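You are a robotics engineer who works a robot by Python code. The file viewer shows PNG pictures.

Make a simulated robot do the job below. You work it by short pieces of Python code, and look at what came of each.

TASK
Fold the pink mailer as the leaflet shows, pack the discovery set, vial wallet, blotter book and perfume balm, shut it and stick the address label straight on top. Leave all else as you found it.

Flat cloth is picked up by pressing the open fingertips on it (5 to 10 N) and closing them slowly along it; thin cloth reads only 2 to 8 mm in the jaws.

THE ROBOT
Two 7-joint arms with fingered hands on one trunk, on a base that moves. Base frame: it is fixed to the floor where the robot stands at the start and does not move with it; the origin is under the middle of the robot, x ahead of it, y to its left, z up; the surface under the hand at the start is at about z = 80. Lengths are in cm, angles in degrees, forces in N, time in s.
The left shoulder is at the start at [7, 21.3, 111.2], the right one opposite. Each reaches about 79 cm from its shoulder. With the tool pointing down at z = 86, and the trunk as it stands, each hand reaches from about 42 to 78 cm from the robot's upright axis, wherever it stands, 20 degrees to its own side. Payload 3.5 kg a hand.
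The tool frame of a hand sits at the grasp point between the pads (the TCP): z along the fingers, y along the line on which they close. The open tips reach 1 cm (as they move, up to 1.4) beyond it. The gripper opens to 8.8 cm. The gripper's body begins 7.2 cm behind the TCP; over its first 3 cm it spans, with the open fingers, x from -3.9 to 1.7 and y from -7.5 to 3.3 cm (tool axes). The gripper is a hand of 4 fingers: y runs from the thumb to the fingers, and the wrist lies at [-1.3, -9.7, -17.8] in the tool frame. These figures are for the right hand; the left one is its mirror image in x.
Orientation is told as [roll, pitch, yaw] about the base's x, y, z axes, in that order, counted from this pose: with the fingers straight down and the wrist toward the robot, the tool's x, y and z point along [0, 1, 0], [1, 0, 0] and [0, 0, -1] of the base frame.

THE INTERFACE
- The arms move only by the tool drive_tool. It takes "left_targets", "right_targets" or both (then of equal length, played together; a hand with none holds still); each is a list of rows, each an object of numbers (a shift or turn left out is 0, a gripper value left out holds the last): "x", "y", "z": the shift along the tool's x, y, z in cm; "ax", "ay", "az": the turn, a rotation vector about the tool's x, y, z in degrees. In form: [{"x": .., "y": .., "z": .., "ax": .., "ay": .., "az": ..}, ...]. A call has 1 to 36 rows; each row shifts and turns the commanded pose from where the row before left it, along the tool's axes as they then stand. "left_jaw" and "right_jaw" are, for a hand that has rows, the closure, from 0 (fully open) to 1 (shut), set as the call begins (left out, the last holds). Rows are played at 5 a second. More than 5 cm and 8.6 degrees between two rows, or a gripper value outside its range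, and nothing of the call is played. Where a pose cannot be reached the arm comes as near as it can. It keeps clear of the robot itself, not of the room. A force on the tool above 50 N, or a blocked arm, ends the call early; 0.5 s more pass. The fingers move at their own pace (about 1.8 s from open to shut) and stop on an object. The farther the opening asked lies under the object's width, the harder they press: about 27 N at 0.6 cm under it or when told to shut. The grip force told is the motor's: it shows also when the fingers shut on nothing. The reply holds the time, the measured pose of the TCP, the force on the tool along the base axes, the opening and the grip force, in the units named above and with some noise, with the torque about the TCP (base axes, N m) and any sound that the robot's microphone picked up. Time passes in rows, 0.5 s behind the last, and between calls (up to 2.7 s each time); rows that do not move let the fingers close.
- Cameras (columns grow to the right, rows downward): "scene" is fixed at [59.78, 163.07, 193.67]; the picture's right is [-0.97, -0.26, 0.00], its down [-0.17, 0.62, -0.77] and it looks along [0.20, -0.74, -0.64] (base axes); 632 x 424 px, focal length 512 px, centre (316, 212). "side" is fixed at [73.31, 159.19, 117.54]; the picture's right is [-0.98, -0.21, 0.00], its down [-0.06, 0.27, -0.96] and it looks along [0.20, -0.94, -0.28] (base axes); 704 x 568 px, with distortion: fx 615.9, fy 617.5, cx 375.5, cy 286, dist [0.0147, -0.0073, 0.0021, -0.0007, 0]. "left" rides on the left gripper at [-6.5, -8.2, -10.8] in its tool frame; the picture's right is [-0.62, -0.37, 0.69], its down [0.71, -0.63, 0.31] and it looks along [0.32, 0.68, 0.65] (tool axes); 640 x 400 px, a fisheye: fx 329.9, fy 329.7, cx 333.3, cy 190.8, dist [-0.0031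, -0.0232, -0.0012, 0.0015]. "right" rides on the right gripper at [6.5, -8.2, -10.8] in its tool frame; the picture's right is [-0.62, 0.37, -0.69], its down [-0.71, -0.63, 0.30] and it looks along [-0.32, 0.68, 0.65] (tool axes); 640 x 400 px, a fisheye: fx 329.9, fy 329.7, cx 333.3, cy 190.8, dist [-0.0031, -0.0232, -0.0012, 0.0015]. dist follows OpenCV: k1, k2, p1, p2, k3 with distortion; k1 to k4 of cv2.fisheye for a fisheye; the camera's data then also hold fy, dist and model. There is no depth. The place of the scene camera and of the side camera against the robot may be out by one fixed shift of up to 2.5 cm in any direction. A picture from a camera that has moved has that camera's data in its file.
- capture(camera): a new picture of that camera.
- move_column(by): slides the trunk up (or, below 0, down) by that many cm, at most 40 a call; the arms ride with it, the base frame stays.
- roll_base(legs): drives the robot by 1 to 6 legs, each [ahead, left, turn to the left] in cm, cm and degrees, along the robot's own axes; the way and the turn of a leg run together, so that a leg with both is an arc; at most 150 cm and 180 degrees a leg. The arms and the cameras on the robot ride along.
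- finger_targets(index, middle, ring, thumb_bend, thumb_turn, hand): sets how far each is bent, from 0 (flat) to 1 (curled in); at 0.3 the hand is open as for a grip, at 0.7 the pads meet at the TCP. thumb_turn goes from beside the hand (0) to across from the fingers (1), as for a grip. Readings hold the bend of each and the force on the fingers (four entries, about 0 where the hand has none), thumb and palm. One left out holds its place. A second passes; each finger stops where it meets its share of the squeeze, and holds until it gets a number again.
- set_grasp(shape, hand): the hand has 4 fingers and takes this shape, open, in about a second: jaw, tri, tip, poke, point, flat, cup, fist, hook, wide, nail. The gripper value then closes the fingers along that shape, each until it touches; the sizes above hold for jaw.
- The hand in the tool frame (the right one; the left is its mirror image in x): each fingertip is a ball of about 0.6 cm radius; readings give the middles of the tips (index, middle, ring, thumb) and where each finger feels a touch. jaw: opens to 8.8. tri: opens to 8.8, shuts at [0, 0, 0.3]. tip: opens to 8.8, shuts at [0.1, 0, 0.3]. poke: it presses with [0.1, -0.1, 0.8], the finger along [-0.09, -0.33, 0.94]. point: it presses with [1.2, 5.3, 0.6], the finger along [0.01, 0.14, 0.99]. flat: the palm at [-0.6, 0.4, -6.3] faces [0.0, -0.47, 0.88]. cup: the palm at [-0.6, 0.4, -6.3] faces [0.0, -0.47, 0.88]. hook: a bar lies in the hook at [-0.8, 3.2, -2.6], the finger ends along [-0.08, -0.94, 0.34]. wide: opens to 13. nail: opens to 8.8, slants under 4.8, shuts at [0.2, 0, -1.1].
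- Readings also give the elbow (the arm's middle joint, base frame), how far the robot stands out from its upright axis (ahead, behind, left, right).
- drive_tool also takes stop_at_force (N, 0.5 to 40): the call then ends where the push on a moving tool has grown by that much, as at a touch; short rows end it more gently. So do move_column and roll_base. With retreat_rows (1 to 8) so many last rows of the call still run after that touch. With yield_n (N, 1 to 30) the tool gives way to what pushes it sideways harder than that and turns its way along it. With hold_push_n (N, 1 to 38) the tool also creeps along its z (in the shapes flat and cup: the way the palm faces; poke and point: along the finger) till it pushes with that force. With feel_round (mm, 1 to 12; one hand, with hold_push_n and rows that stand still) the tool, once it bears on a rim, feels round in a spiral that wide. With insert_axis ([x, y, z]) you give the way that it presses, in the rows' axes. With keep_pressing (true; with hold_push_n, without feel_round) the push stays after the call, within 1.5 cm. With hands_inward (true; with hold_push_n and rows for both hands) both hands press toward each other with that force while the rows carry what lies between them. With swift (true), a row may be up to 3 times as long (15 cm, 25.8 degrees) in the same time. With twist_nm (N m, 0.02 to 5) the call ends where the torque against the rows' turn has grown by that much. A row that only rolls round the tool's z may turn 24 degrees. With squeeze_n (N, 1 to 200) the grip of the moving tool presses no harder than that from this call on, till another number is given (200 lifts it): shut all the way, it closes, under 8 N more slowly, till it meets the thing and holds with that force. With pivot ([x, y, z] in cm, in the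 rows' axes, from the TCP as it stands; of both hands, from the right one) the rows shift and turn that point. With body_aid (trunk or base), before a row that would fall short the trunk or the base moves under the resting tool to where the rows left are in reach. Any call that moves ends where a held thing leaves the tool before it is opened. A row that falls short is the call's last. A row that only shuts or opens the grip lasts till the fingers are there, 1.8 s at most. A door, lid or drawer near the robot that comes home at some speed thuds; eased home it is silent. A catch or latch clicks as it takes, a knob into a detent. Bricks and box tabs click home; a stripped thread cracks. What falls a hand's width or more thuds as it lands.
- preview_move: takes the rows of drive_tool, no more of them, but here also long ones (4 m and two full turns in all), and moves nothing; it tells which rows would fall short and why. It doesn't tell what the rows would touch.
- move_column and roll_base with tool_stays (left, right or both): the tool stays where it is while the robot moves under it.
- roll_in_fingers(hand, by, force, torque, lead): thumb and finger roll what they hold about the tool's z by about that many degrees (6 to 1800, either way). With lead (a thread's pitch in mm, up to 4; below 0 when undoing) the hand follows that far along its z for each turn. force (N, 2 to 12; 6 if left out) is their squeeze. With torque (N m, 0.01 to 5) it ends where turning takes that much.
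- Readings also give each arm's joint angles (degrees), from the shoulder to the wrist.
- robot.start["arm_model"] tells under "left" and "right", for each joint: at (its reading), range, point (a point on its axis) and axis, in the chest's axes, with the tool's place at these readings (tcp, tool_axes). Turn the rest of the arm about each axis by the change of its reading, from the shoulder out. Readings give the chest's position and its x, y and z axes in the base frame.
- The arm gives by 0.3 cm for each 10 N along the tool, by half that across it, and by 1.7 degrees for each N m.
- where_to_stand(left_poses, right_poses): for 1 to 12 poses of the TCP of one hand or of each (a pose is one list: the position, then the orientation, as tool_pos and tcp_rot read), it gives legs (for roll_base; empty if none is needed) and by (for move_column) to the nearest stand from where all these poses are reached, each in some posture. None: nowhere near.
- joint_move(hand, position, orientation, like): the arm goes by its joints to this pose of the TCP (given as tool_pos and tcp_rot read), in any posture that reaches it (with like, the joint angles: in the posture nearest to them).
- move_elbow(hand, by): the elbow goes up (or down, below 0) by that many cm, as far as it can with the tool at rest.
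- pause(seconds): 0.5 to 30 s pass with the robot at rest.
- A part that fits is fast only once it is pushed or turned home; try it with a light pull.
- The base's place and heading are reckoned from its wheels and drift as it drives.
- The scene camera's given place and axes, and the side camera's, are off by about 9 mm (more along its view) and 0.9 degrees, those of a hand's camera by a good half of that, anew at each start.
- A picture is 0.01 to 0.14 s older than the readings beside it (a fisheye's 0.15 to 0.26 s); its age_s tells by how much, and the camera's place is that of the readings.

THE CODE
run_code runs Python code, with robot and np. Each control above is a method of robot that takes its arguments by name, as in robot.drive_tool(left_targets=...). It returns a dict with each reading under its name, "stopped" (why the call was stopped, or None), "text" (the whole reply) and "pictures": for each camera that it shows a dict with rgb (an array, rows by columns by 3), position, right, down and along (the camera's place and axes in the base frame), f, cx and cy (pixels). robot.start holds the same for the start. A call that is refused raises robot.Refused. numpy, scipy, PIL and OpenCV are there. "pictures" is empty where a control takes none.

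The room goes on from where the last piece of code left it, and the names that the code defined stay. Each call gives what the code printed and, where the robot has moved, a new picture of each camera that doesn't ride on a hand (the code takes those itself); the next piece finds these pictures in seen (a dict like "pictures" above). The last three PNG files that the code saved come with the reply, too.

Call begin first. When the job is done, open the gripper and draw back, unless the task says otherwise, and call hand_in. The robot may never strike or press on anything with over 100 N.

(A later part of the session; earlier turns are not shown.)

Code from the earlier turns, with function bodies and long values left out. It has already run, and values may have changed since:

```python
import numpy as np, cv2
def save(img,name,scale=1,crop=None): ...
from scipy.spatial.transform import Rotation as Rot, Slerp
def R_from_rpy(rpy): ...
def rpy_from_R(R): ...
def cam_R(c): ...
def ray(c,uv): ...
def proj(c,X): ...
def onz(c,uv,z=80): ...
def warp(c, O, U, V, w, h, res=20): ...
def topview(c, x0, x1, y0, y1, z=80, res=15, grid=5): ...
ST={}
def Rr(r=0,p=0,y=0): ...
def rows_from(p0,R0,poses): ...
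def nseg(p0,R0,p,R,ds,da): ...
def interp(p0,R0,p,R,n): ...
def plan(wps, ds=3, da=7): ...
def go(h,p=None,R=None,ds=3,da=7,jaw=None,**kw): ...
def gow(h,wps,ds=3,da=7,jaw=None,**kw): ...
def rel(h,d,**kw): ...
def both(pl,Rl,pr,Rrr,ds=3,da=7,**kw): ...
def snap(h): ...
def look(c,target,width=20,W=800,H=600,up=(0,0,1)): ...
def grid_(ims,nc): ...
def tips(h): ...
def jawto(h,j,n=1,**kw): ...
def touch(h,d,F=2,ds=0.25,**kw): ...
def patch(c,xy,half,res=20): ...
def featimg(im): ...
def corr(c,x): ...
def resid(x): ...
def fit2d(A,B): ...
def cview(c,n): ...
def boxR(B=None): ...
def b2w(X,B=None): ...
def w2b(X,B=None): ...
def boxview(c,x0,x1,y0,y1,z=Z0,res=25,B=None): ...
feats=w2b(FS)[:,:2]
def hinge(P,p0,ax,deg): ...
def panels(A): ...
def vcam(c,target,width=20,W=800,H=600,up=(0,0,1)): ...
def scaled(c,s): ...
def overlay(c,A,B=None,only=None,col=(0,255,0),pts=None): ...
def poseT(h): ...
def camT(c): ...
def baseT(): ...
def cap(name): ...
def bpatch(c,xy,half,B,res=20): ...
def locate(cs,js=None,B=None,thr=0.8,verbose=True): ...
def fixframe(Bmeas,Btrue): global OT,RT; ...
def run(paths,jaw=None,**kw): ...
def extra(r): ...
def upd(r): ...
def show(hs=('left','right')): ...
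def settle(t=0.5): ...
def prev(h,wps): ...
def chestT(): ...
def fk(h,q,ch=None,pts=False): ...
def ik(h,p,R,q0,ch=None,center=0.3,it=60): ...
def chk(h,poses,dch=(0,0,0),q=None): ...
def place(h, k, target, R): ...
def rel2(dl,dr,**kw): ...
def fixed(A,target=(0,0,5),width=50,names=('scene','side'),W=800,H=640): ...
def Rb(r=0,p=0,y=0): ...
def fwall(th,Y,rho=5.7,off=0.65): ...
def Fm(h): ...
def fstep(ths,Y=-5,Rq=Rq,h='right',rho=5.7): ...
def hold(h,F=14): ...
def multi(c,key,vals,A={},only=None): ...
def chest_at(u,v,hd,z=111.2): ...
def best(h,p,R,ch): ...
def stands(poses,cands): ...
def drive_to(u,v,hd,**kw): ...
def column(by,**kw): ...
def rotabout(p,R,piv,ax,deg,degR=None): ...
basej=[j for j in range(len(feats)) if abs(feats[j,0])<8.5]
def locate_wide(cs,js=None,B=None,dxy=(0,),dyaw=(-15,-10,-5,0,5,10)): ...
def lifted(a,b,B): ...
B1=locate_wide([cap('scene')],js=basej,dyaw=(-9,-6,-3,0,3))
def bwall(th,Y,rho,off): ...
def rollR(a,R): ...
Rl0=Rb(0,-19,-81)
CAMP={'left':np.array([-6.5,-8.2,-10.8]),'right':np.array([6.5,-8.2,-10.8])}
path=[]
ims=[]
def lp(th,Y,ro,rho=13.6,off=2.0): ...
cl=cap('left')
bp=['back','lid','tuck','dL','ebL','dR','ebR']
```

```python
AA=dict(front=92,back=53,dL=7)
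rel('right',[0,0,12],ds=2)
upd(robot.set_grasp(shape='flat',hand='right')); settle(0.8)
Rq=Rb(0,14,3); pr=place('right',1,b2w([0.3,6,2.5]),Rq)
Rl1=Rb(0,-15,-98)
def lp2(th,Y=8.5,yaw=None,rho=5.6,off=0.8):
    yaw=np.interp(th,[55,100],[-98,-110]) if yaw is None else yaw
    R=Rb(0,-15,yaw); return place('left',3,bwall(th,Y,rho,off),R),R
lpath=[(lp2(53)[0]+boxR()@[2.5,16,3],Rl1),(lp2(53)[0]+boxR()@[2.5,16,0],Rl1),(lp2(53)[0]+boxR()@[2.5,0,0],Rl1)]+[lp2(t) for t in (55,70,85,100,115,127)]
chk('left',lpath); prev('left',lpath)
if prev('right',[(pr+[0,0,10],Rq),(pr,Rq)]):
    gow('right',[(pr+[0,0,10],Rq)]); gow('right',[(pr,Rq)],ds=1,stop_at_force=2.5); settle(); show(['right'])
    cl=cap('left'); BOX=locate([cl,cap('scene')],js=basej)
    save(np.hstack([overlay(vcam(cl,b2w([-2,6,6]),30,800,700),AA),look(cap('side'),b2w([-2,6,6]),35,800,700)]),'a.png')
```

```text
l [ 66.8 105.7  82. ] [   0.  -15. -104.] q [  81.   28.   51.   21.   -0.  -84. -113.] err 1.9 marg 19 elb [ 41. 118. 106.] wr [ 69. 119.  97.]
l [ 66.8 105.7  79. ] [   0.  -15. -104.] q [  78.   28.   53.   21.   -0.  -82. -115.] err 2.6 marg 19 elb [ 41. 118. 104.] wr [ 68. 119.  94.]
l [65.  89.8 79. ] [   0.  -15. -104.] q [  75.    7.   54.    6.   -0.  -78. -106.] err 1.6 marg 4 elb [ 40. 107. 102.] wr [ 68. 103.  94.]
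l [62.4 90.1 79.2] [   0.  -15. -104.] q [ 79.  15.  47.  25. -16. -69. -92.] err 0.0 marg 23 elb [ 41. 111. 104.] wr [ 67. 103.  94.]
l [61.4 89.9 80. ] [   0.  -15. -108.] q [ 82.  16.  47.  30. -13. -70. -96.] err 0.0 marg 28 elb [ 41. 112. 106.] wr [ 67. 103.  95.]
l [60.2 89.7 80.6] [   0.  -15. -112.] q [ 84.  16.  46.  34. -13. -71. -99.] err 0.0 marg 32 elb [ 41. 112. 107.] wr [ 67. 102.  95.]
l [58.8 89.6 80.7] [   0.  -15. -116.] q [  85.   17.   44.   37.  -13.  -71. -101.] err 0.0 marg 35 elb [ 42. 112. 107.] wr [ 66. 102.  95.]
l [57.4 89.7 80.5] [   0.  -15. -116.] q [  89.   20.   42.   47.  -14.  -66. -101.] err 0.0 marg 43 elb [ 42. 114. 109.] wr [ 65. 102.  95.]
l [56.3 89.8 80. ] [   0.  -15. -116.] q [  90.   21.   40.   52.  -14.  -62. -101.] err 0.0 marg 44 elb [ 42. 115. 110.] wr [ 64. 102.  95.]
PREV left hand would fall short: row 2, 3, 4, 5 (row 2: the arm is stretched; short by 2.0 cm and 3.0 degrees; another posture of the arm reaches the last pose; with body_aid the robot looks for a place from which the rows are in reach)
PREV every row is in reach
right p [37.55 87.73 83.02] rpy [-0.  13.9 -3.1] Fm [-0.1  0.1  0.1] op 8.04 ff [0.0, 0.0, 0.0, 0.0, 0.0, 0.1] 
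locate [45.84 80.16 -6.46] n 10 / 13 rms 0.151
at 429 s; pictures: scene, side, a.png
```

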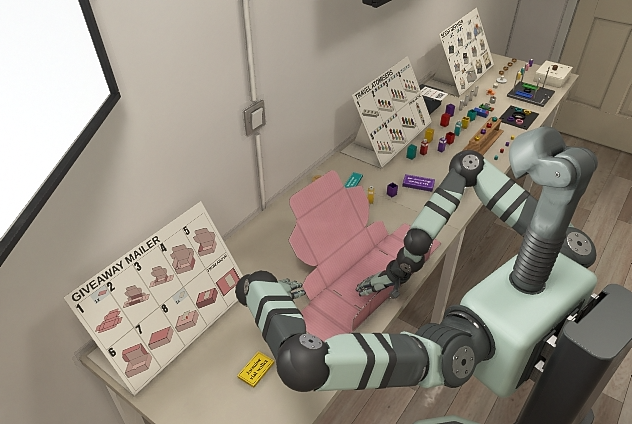

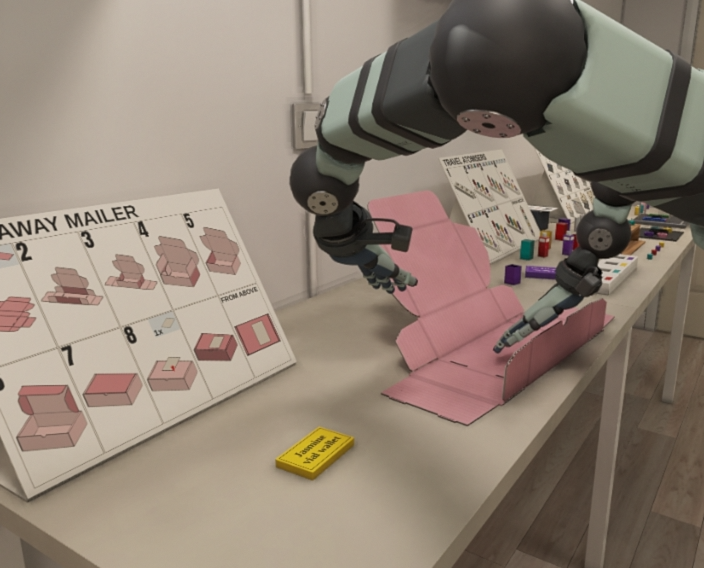

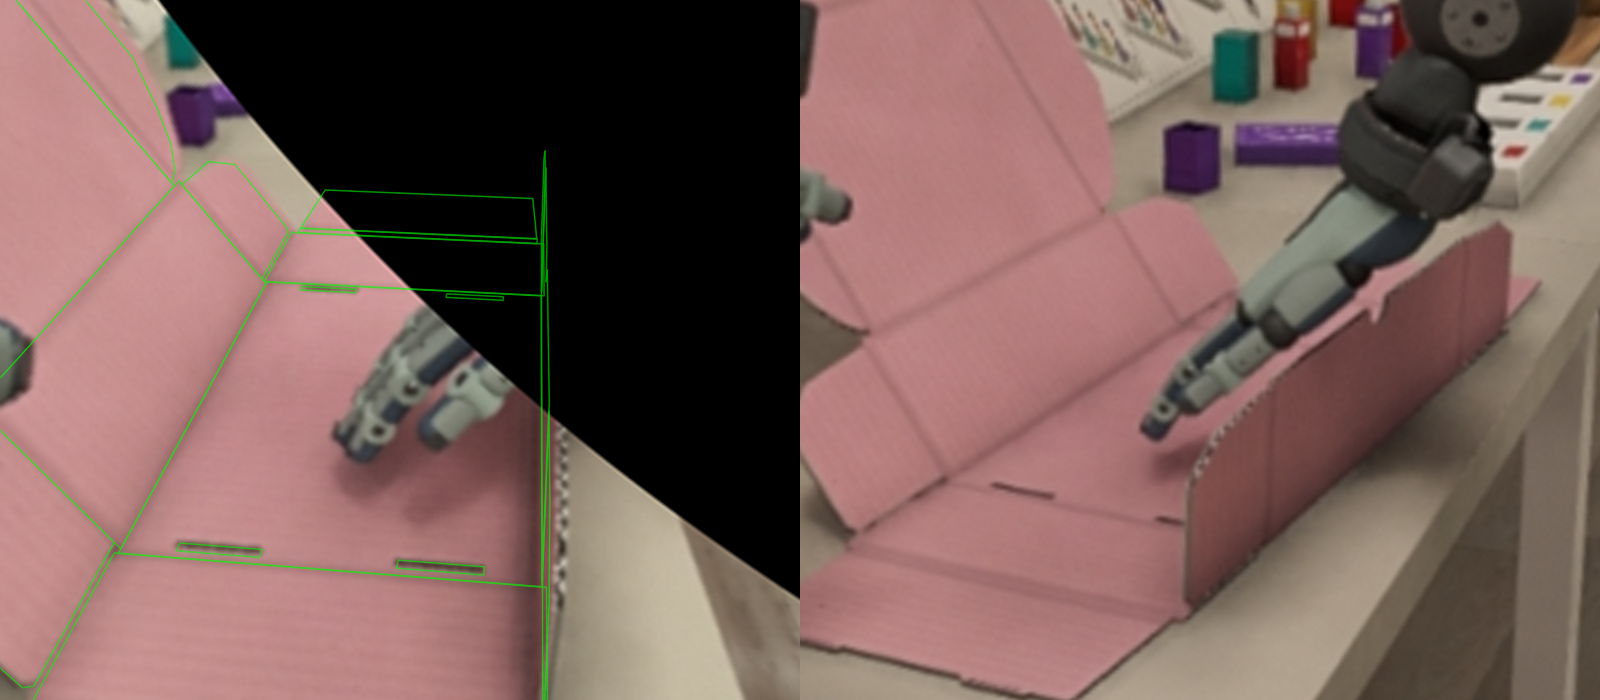

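```python
touch('right',[0,0,-2.5],2,0.2); show(['right'])
def press(h,F,step=0.15,n=12):
    for i in range(n):
        settle(); f=Fm(h)[2]
        if f>=F: break
        upd(robot.drive_tool(**{h+'_targets':[dict(zip('xyz',map(float,poseT(h)[1].T@np.array([0,0,-np.clip((F-f)/18,0.1,0.35)]))))]}))
    show([h])
press('right',11)
Ra=Rb(0,-15,-86)
pa=place('left',3,bwall(53,8.5,5.6,0.8),Ra)+boxR()@[2.6,0,0]
wp=[(pa+boxR()@[0,17,4],Ra),(pa+boxR()@[0,17,0],Ra),(pa,Ra)]
if prev('left',wp+[lp2(60,yaw=-90),lp2(75,yaw=-100),lp2(100),lp2(127)]):
    gow('left',wp[:2],ds=2); gow('left',wp[2:],ds=1,stop_at_force=2.5); settle(); show(['left']); print(w2b(tips('left')))
    save(np.hstack([overlay(vcam(cap('left'),b2w([10,10,5]),25,800,700),AA),look(cap('scene'),b2w([8,6,6]),45,800,700)]),'a.png')
```

```text
>> stopped in row 10 (right hand): the force on the tool changed by as much as was asked; the commanded pose now lies on the row's line, as far along as the tool got
right p [37.62 87.67 81.39] rpy [-0.  13.8 -3.1] F [-0.2  0.7 -0.1] op 8.04 ff [0.1, 0.2, 0.0, 0.0, 0.0, 0.0] 
right p [37.83 87.73 80.85] rpy [ 0.2 11.7 -3.3] Fm [-2.7 -0.2 13.1] op 8.04 ff [0.0, 12.8, 0.1, 0.0, 0.7, 0.0] [None, [-0.9, 8.96, -1.43], None, [1.3, -1.37, -6.33]]
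PREV every row is in reach
left p [64.67 90.58 78.9 ] rpy [ -0.5 -14.8 -92.1] Fm [-0.1 -0.3 -0.1] op 0.0 ff [0.0, 0.1, 0.1, 0.0, 0.1, 0.0] 
[[17.14  5.1   2.86]
 [19.1   4.56  2.46]
 [20.71  5.23  3.11]
 [14.42  8.65  4.02]]
at 449 s; pictures: scene, side, a.png
```

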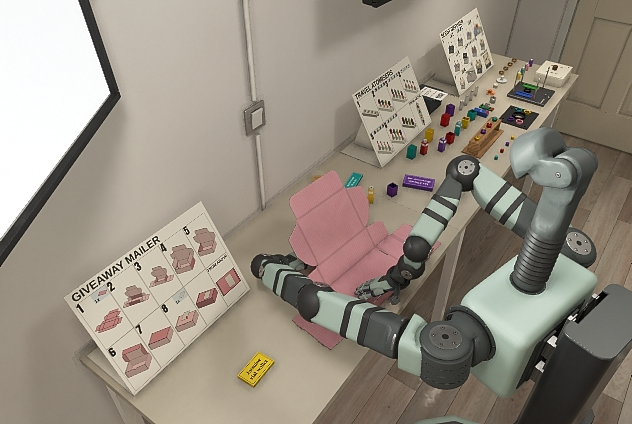

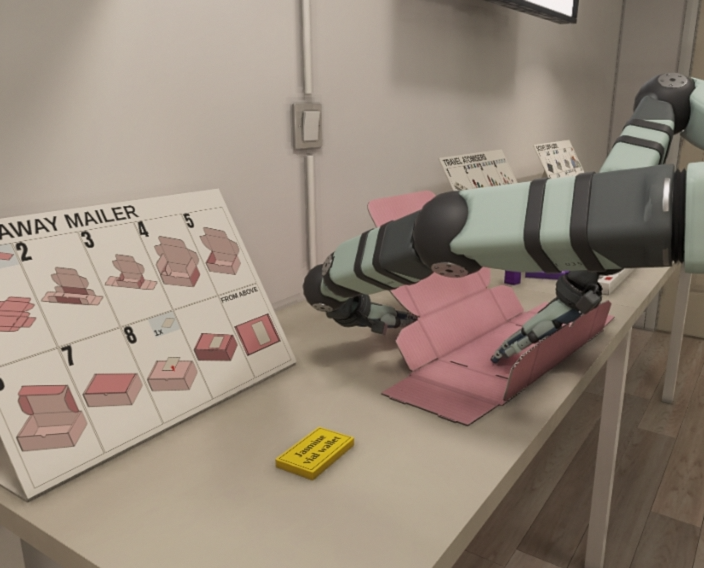

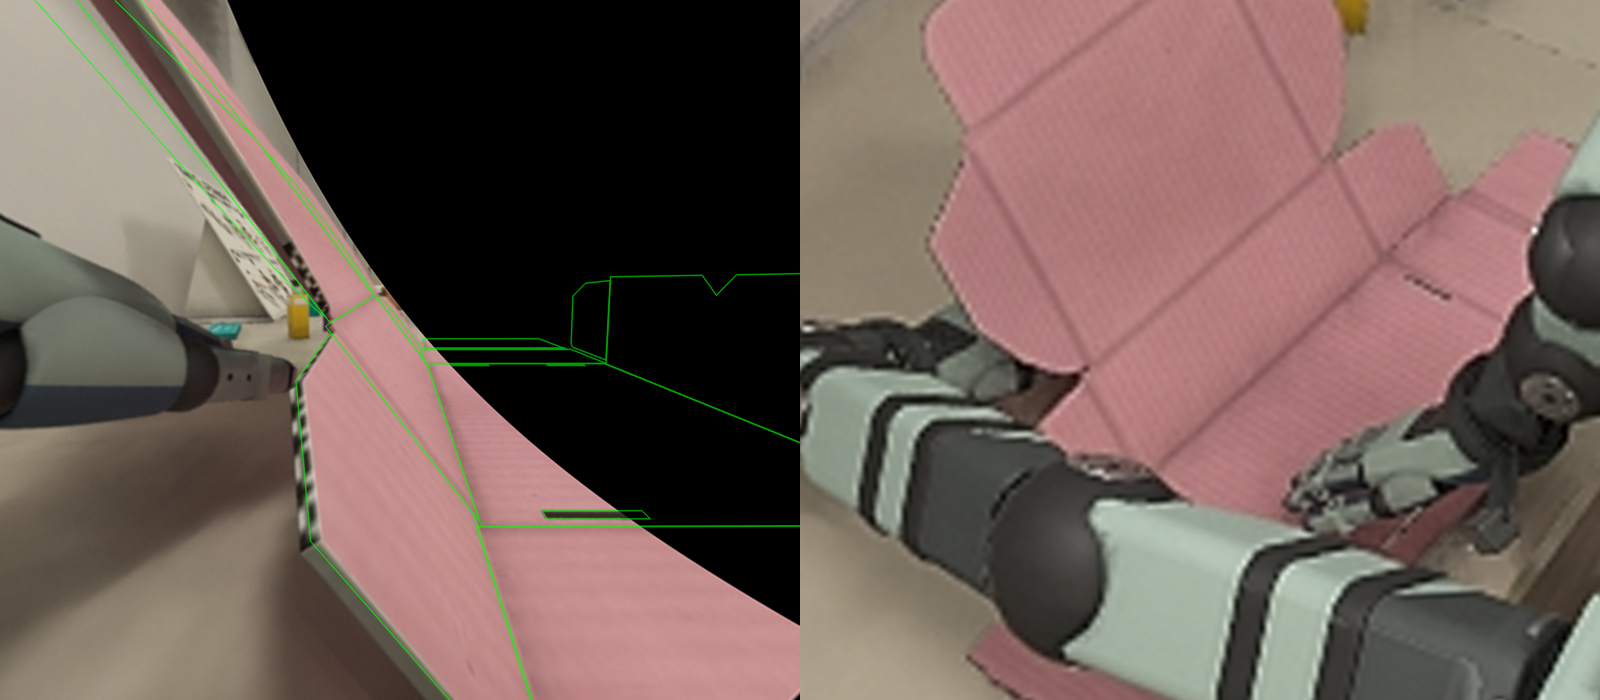

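```python
ims=[]
for th,yw in [(58,-92),(72,-100),(88,-106),(104,-110),(116,-110)]:
    r=go('left',*lp2(th,yaw=yw),ds=0.6,da=3,stop_at_force=6); settle(); print(th,w2b(tips('left')[3])); show()
    if th in(88,116): ims.append(look(cap('scene'),b2w([2,4,10]),50,800,700))
    if r['stopped']: break
save(np.hstack(ims),'a.png')
save(np.hstack([overlay(vcam(cap('left'),b2w([4,10,7]),30,800,700),dict(front=88,back=th)),overlay(vcam(cap('side'),b2w([2,4,10]),45,800,700),dict(front=88,back=th))]),'b.png')
```

```text
58 [11.63  8.48  4.5 ]
left p [62.03 90.41 79.51] rpy [  0.  -15.  -98.4] Fm [ 0.3  0.3 -0.7] op 0.0 ff [0.0, 0.0, 0.1, 0.1, 0.5, 0.0] [None, None, None, [-3.96, 4.68, -4.38]]
right p [37.88 87.8  80.84] rpy [ 0.4 11.6 -3.2] Fm [-0.5 -0.6 13.4] op 8.04 ff [0.0, 13.5, 0.1, 0.1, 0.6, 0.1] [None, [-0.89, 8.97, -1.31], None, [1.41, -1.34, -6.38]]
72 [9.72 8.42 5.15]
left p [60.84 89.9  80.06] rpy [   0.   -14.8 -106.2] Fm [ 2.3 -1.4 -0.2] op 0.0 ff [0.1, 0.0, 0.0, 0.1, 2.7, 0.1] [None, None, None, [-4.25, 5.2, -4.16]]
right p [37.87 87.79 80.83] rpy [ 0.3 11.8 -3.1] Fm [-1.4 -0.1 14. ] op 8.04 ff [0.0, 13.2, 0.1, 0.0, 0.8, 0.1] [None, [-0.97, 8.99, -1.45], None, [1.44, -1.38, -6.34]]
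88 [8.89 8.41 5.67]
left p [60.12 89.54 80.55] rpy [   0.3  -15.2 -112.5] Fm [ 3.1 -0.5 -1.4] op 0.0 ff [0.1, 0.1, 0.0, 0.0, 2.9, 0.0] [None, None, None, [-4.08, 5.34, -4.02]]
right p [37.9  87.81 80.83] rpy [ 0.3 11.7 -3.1] Fm [-0.4  0.2 13.8] op 8.04 ff [0.0, 13.4, 0.0, 0.0, 0.4, 0.0] [None, [-0.84, 9.09, -1.3], None, [1.28, -1.34, -6.46]]
104 [6.86 8.84 5.97]
left p [58.4  89.62 80.83] rpy [  -0.2  -15.1 -116.6] Fm [ 3.4 -1.5  0. ] op 0.0 ff [0.0, 0.0, 0.1, 0.0, 3.5, 0.0] [None, None, None, [-3.96, 4.88, -3.31]]
right p [37.86 87.8  80.86] rpy [ 0.3 11.7 -3.1] Fm [-0.8  0.  13.6] op 8.04 ff [0.0, 14.3, 0.0, 0.0, 0.4, 0.1] [None, [-0.9, 9.09, -1.31], None, [1.26, -1.24, -6.35]]
116 [6.06 8.38 5.58]
left p [57.34 89.53 80.45] rpy [  -0.2  -15.1 -116.8] Fm [3.1 1.2 1.8] op 0.0 ff [0.0, 0.0, 0.0, 0.0, 3.5, 0.1] [None, None, None, [-3.82, 4.92, -3.27]]
right p [37.9  87.82 80.82] rpy [ 0.2 11.8 -3.2] Fm [-0.2 -0.3 12.9] op 8.04 ff [0.1, 13.1, 0.0, 0.0, 0.6, 0.0] [None, [-0.92, 9.0, -1.43], None, [1.1, -1.26, -6.42]]
at 458 s; pictures: scene, side, a.png, b.png
```

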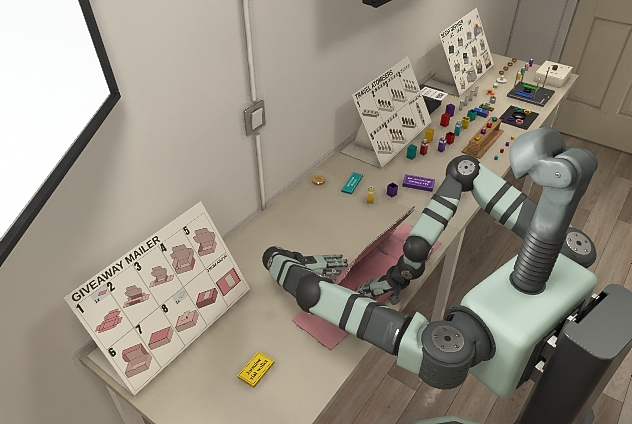

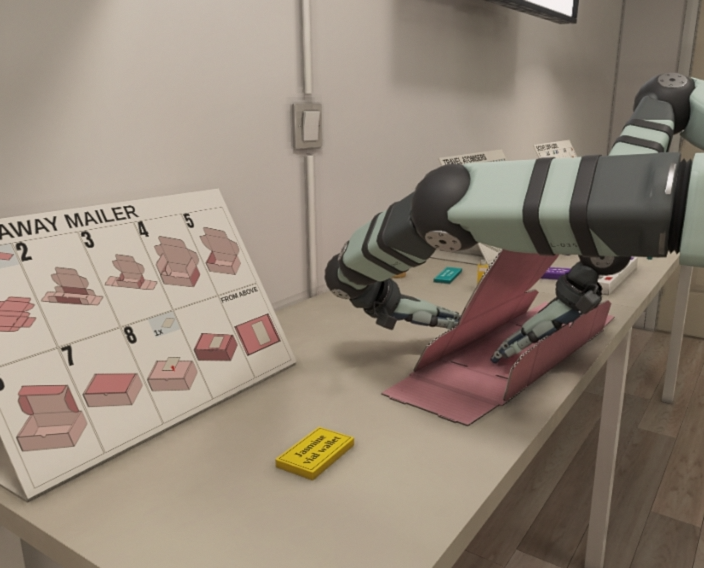

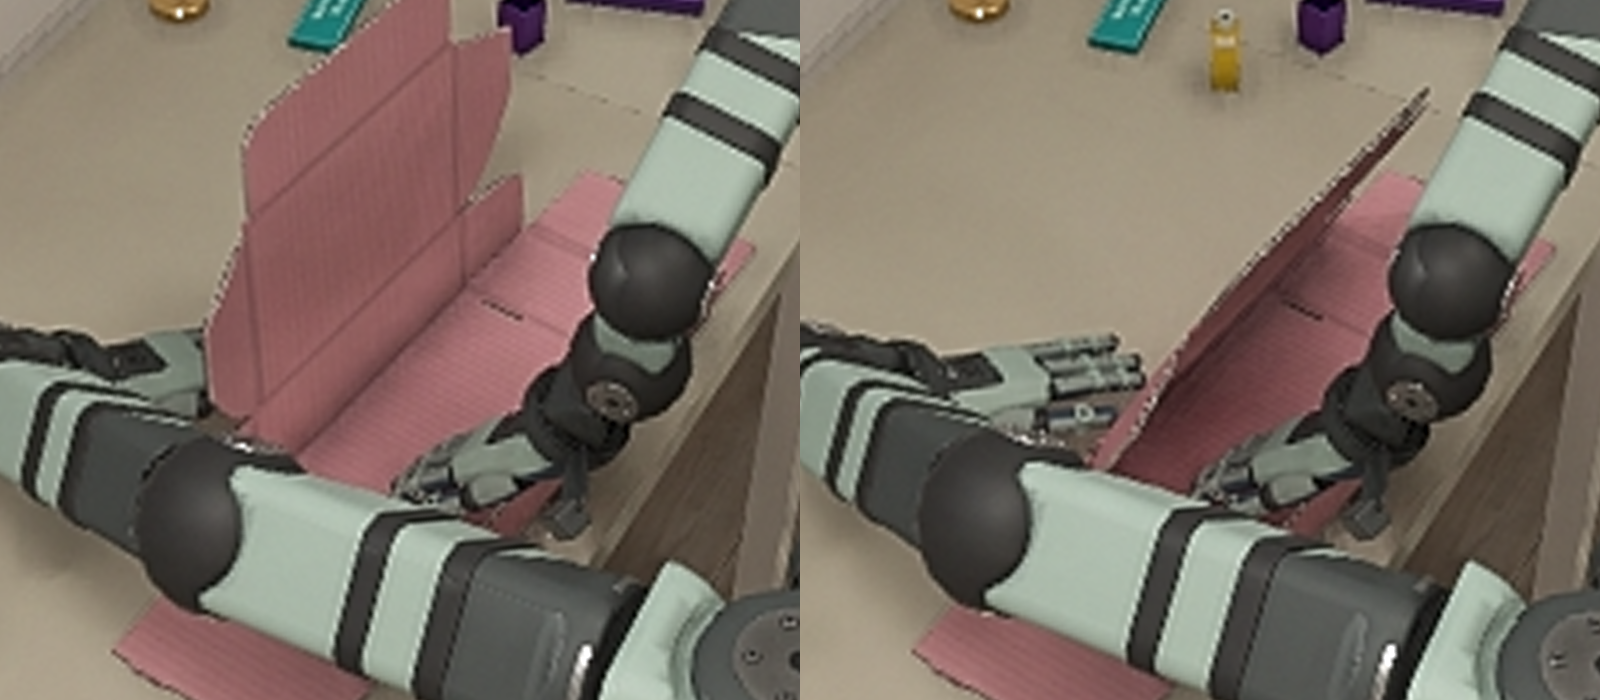

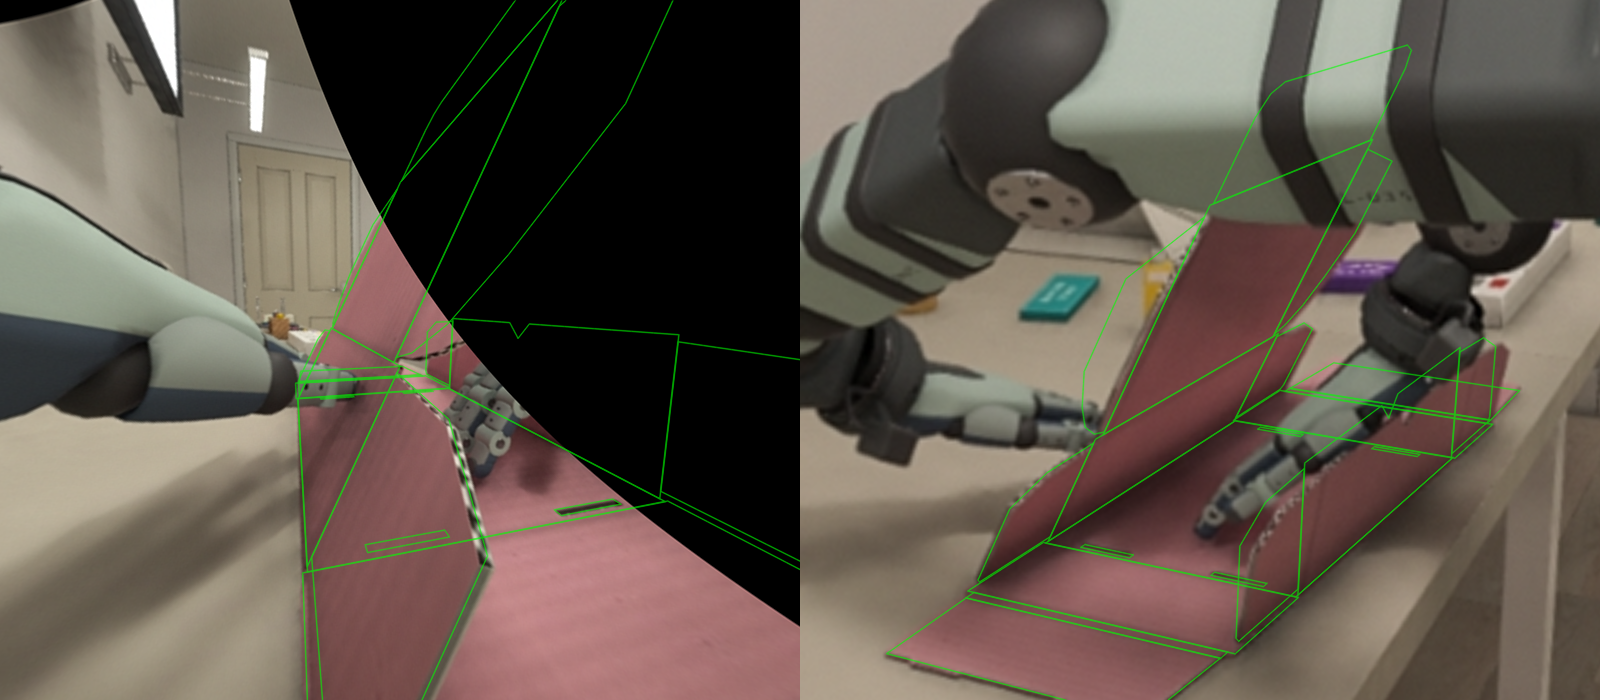

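```python
r=go('left',*lp2(127,yaw=-110),ds=0.6,da=3,stop_at_force=6); settle(1.5); print(w2b(tips('left')[3])); show()
im=overlay(vcam(cap('left'),b2w([4,10,7]),30,800,700),dict(front=88,back=127))
gow('left',[lp2(t,yaw=-108) for t in (112,97,82,70)],ds=0.7,da=3)
rel('right',boxR()@[-1,0,3],ds=1); rel('right',boxR()@[-4,0,8],ds=2)
p,R=poseT('left'); gow('left',[(p+boxR()@[0,16,0],Rb(0,-15,-100)),(b2w([8,34,10]),Rb(0,-5,-85))],ds=2)
go('right',b2w([-14,-16,16]),Rb(0,0,45)); settle()
cl,cr=cap('left'),cap('right'); BOX=locate([cl,cap('scene')],js=basej)
save(np.hstack([im,multi(vcam(cap('side'),b2w([2,4,12]),45,800,700),'back',[90],A=dict(front=88),only=bp+['front','efL','efR'])]),'a.png')
save(np.hstack([overlay(scaled(cl,1.25),dict(front=88,back=90)),overlay(scaled(cr,1.25),dict(front=88,back=90))]),'b.png')
```

```text
[5.5  8.11 5.08]
left p [56.27 89.76 79.95] rpy [   0.2  -15.3 -116.3] Fm [2.5 0.8 2.6] op 0.0 ff [0.1, 0.0, 0.1, 0.0, 3.6, 0.0] [None, None, None, [-3.13, 5.2, -3.27]]
right p [37.89 87.8  80.82] rpy [ 0.2 11.8 -3.2] Fm [-0.4 -0.2 12.6] op 8.04 ff [0.1, 12.9, 0.0, 0.0, 0.8, 0.1] [None, [-0.92, 9.03, -1.38], None, [1.49, -1.29, -6.4]]
locate [45.18 80.22 -5.25] n 8 / 9 rms 0.127
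at 473 s; pictures: scene, side, a.png, b.png
```

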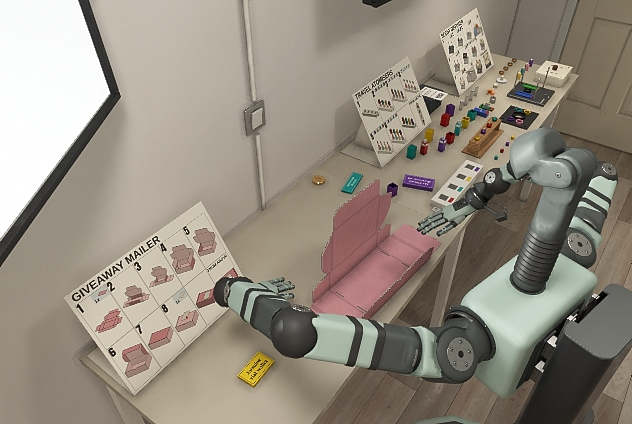

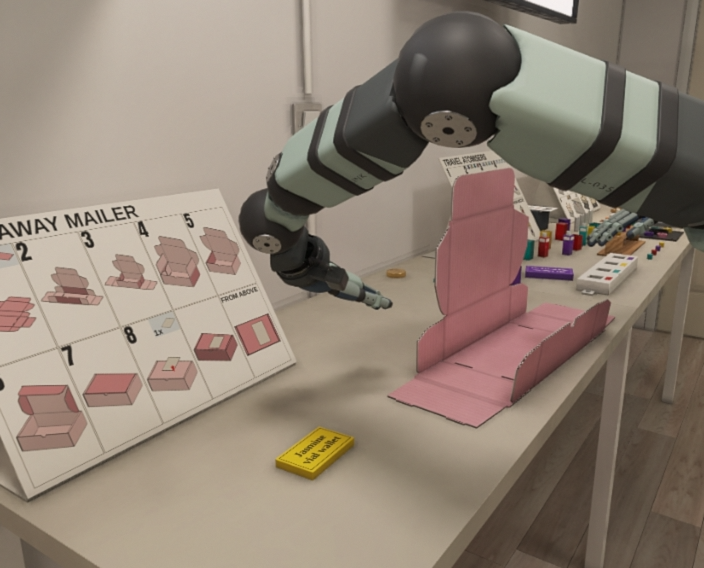

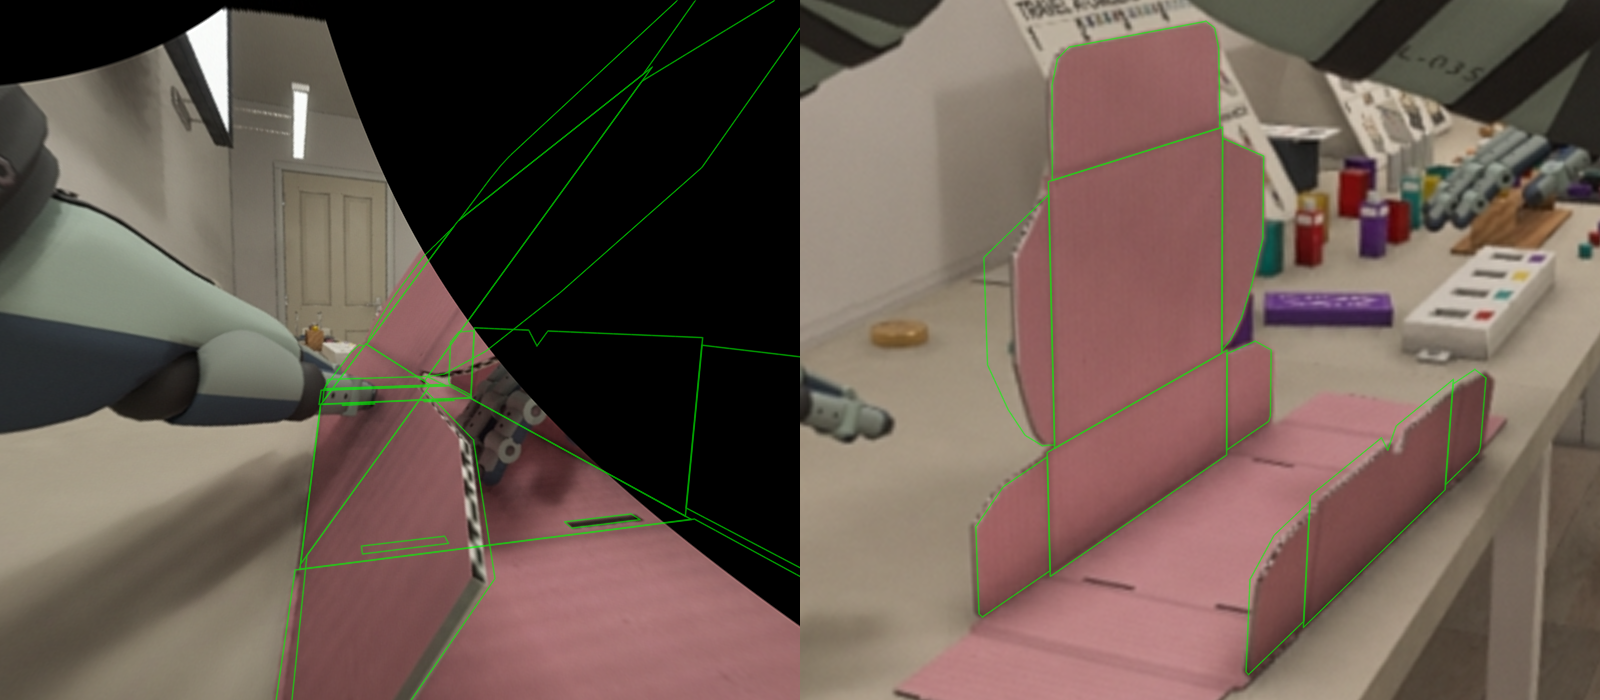

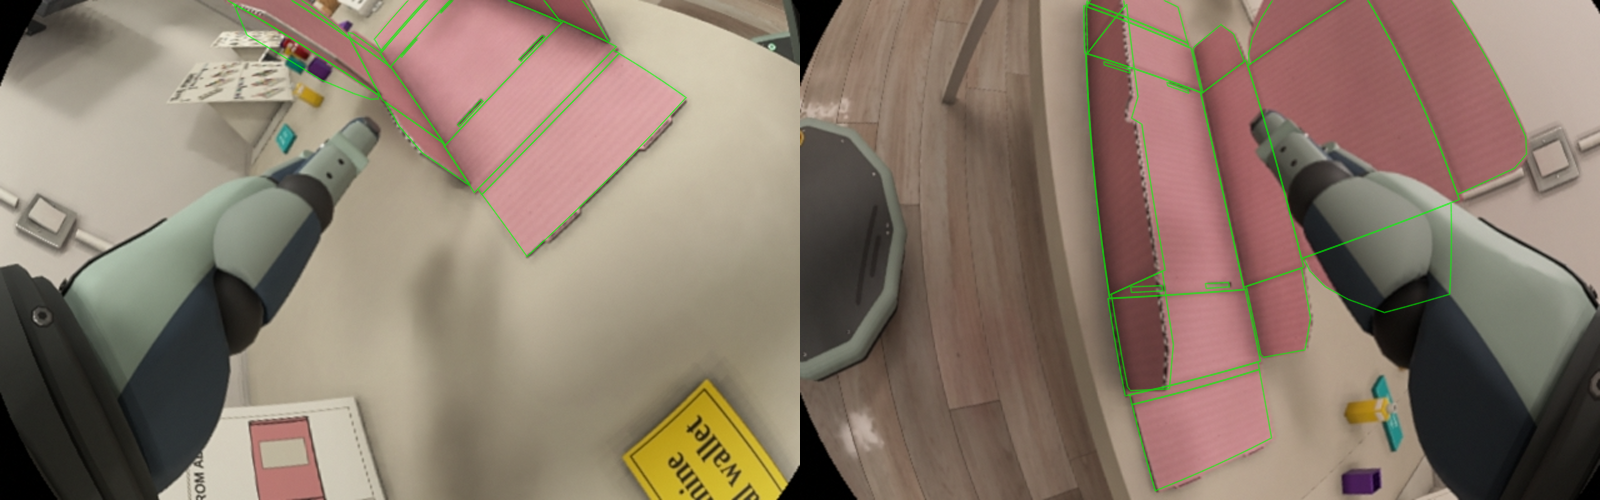

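```python
AA=dict(front=87,back=90,dL=12)
SG={'left':1,'right':-1}; OTH={'left':'right','right':'left'}
def TP(h): return np.array([-1.2*SG[h],5.2,0.0])
def earpose(h,fb,e,rho=5.7,off=0.65,z=2.6,yaw=None,pitch=-25):
    s=SG[h]; t=np.radians(e)
    X=fb*(7.65-rho*np.sin(t)+off*np.cos(t)); Y=s*(11.5+rho*np.cos(t)+off*np.sin(t))
    if yaw is None: yaw=np.interp(e,[10,90],[95,65]) if fb>0 else np.interp(e,[10,90],[75,90])
    R=Rb(0,pitch,-s*yaw); return place(h,TP(h),b2w([X,Y,z]),R),R
ps=[]
for h in('left','right'):
    for fb in(-1,1):
        for e in(-15,125): ps.append((h,*earpose(h,fb,e)))
    ps.append((h,b2w([-1,2*SG[h],1]),Rb(0,0,-80*SG[h])))
stands(ps,[(-8,84,-5),(-4,84,-5),(0,84,-5),(-4,84,-5,116),(-4,84,-5,106)])
```

```text
(-8, 84, -5)  l:46 l:61 l:X5 l:60 l:45 r:43 r:63 r:X5 r:58 r:42
(-4, 84, -5)  l:37 l:60 l:X2 l:50 l:49 r:35 r:59 r:X2 r:48 r:47
(0, 84, -5)  l:29 l:50 l:26 l:40 l:39 r:27 r:49 r:31 r:39 r:39
(-4, 84, -5, 116)  l:44 l:59 l:X4 l:56 l:47 r:42 r:59 r:X3 r:55 r:45
(-4, 84, -5, 106)  l:31 l:55 l:X1 l:44 l:46 r:29 r:54 r:X1 r:42 r:47
at 473 s; pictures: none, as the robot has not moved
```

```python
both(b2w([-2,30,18]),Rb(0,0,-70),b2w([-6,-18,20]),Rb(0,0,60))
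drive_to(0,84,-5)
upd(robot.set_grasp(shape='point',hand='left')); upd(robot.set_grasp(shape='jaw',hand='right'))
both(b2w([-2,24,14]),Rb(0,-10,-80),b2w([-2,-18,16]),Rb(0,0,75)); settle()
slotj=[j for j in range(len(feats)) if abs(feats[j,0])<7.5]; print([(j,feats[j].round(1)) for j in slotj])
cl,cr,cs=cap('left'),cap('right'),cap('scene')
for c in(cl,cr,cs): locate([c],js=slotj,thr=0.7)
save(np.hstack([overlay(scaled(cl,1.25),AA),overlay(scaled(cr,1.25),AA)]),'b.png')
```

```text
base [ 0.24 84.32 -4.92]
[(0, array([ 3.9, 11. ])), (1, array([-4.2, 11. ])), (6, array([ 7. , 26.9])), (7, array([-7.3, 26.8])), (13, array([  4.1, -11.3])), (14, array([ -4. , -11.2])), (19, array([  7. , -27.1])), (20, array([ -7.2, -26.9]))]
locate [45.18 80.57 -5.4 ] n 7 / 7 rms 0.159
locate [45.43 80.62 -5.21] n 5 / 6 rms 0.17
locate [45.15 80.29 -5.14] n 4 / 6 rms 0.116
at 482 s; pictures: scene, side, b.png
```

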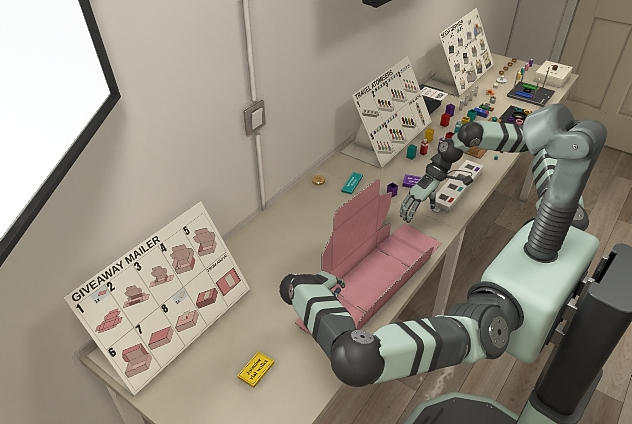

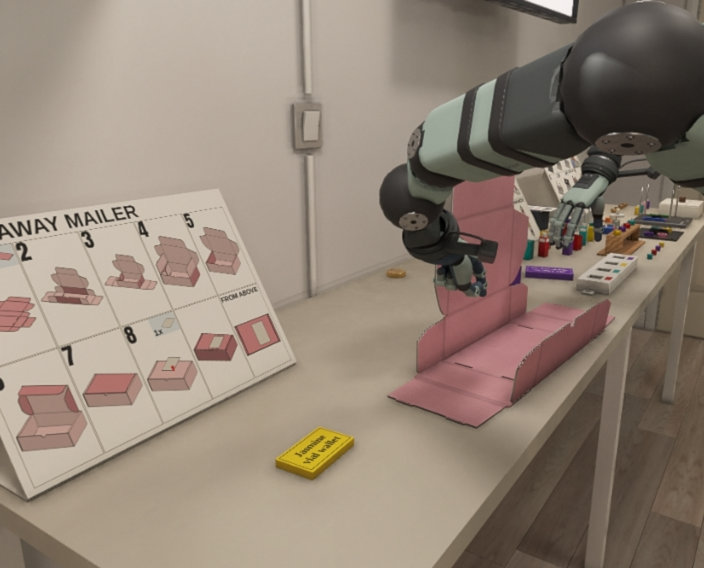

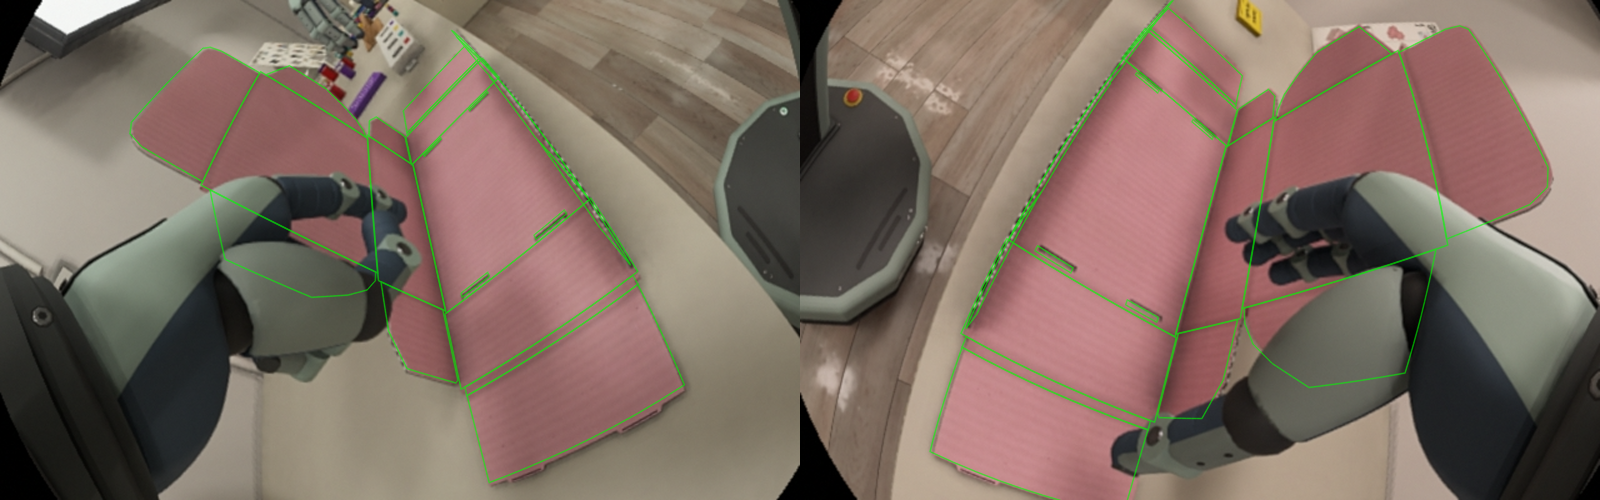

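```python
fixframe(np.array([45.3,80.6,-5.3]),np.array([45.15,80.29,-5.3])); BOX=np.array([45.15,80.29,-5.3])
def holdbase(h,X=-1,Y=2,F=10,yaw=80):
    R=Rb(0,-1.2,-yaw*SG[h]); p=b2w([X,Y*SG[h],3])
    gow(h,[(p+[0,0,8],R)],jaw=0.0); gow(h,[(p,R)],ds=1.5,stop_at_force=3); touch(h,[0,0,-2.8],2,0.25); press(h,F)
holdbase('right')
def fold_ear(h,fb,emax=122,**kw):
    s=SG[h]; p0,R0=earpose(h,fb,-14,**kw); out=boxR()@[0,s*5,0]
    pth=[earpose(h,fb,e,**kw) for e in np.arange(0,emax,15)]+[earpose(h,fb,emax,**kw)]
    back=[earpose(h,fb,e,**kw) for e in (emax-15,emax-30,emax-45,emax-60)]
    if not prev(h,[(p0+out+[0,0,7],R0),(p0+out,R0),(p0,R0)]+pth): return
    gow(h,[(p0+out+[0,0,7],R0),(p0+out,R0)],ds=2); r=gow(h,[(p0,R0)],ds=1,stop_at_force=3)
    if r['stopped']: return
    for part in (pth[:4],pth[4:7],pth[7:]):
        r=gow(h,part,ds=0.6,da=4,stop_at_force=5); settle(); show([h])
        if r['stopped']: break
    settle(1.0)
    global IMS
    IMS=[overlay(vcam(cap(h),b2w([fb*4,s*11,3]),22,800,700),{**AA,'e'+('b' if fb>0 else 'f')+h[0].upper():emax})]
    if r['stopped']: return
    gow(h,back,ds=0.6,da=4)
    return True
if fold_ear('left',-1):
    gow('left',[(poseT('left')[0]+boxR()@[0,4,6],None),(b2w([-1,24,12]),Rb(0,0,-85))],ds=2); settle()
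    IMS.append(multi(vcam(cap('left'),b2w([-4,11,3]),22,800,700),'efL',[80,90,100],A=AA))
save(np.hstack(IMS),'a.png')
```

```text
frame fixed by [-0.15 -0.31  0.  ]
  >> stopped in row 10 (right hand): the force on the tool changed by as much as was asked; the commanded pose now lies on the row's line, as far along as the tool got
right p [44.09 78.41 81.11] rpy [-0.3 -1.6 74.8] Fm [-1.2 -3.  11.2] op 7.71 ff [0.0, 8.2, 0.0, 0.1, 2.5, 0.0] [None, [-0.71, 5.23, 1.06], None, [0.36, -5.31, 0.72]]
PREV every row is in reach
left p [ 43.57 101.61  80.42] rpy [  0.  -24.7 -86.8] Fm [-0.6  0.8 -0.4] op 0.0 ff [0.7, 0.0, 0.0, 0.0, 0.1, 0.1] [[-0.95, 5.8, 0.41], None, None, None]
left p [46.08 96.99 80.52] rpy [  0.  -25.2 -95.5] Fm [-0.1  0.4  0.1] op 0.0 ff [0.7, 0.0, 0.1, 0.1, 0.0, 0.0] [[-0.95, 5.74, 0.38], None, None, None]
left p [45.03 94.1  80.29] rpy [  0.  -24.4 -95.1] Fm [0.7 0.8 0.2] op 0.0 ff [0.9, 0.0, 0.0, 0.0, 0.0, 0.0] [[-1.55, 5.77, 0.43], None, None, None]
at 519 s; pictures: scene, side, a.png
```

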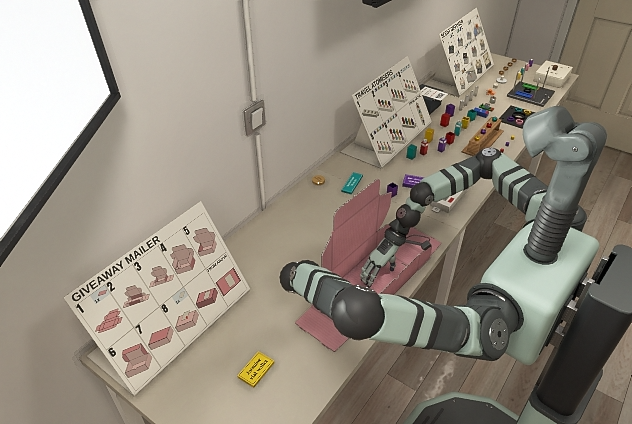

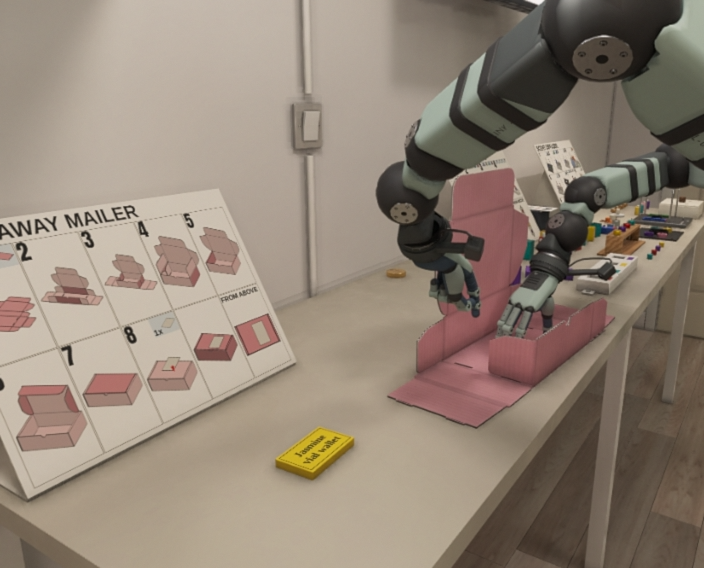

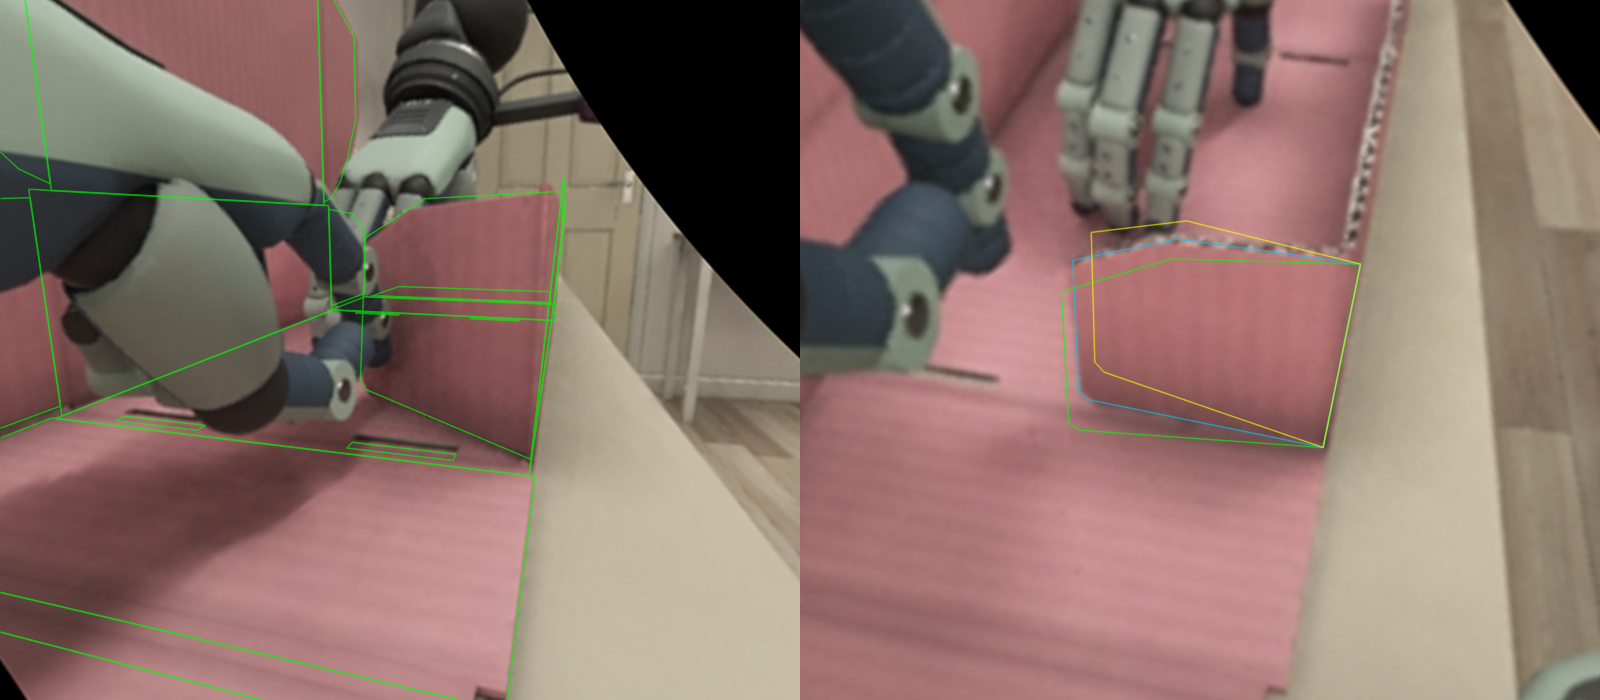

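```python
AA.update(efL=88,front=88)
go('left',b2w([3,32,10]),Rb(0,-20,-90),ds=2)
if fold_ear('left',1):
    gow('left',[(poseT('left')[0]+boxR()@[-1,6,2],None),(b2w([-1,25,12]),Rb(0,0,-80))],ds=2); settle()
    IMS.append(multi(vcam(cap('left'),b2w([2,11,3]),22,800,700),'ebL',[80,90,100],A=AA))
save(np.hstack(IMS),'a.png')
```

```text
PREV every row is in reach
left p [ 51.47 100.52  80.51] rpy [ -0.1 -24.9 -87.3] Fm [ 0.4  0.9 -0.5] op 0.0 ff [0.8, 0.0, 0.0, 0.0, 0.1, 0.1] [[-1.57, 5.75, 0.41], None, None, None]
left p [47.81 96.95 80.46] rpy [ -0.3 -25.3 -70.2] Fm [0.2 0.5 0.2] op 8.06 ff [0.7, 0.0, 0.0, 0.0, 0.0, 0.0] [[-1.61, 5.79, 0.39], None, None, None]
left p [47.89 93.98 80.5 ] rpy [  0.3 -25.3 -70.4] Fm [-0.3  0.6 -0.2] op 0.0 ff [0.8, 0.0, 0.1, 0.0, 0.0, 0.0] [[-0.87, 5.94, 0.33], None, None, None]
at 546 s; pictures: scene, side, a.png
```

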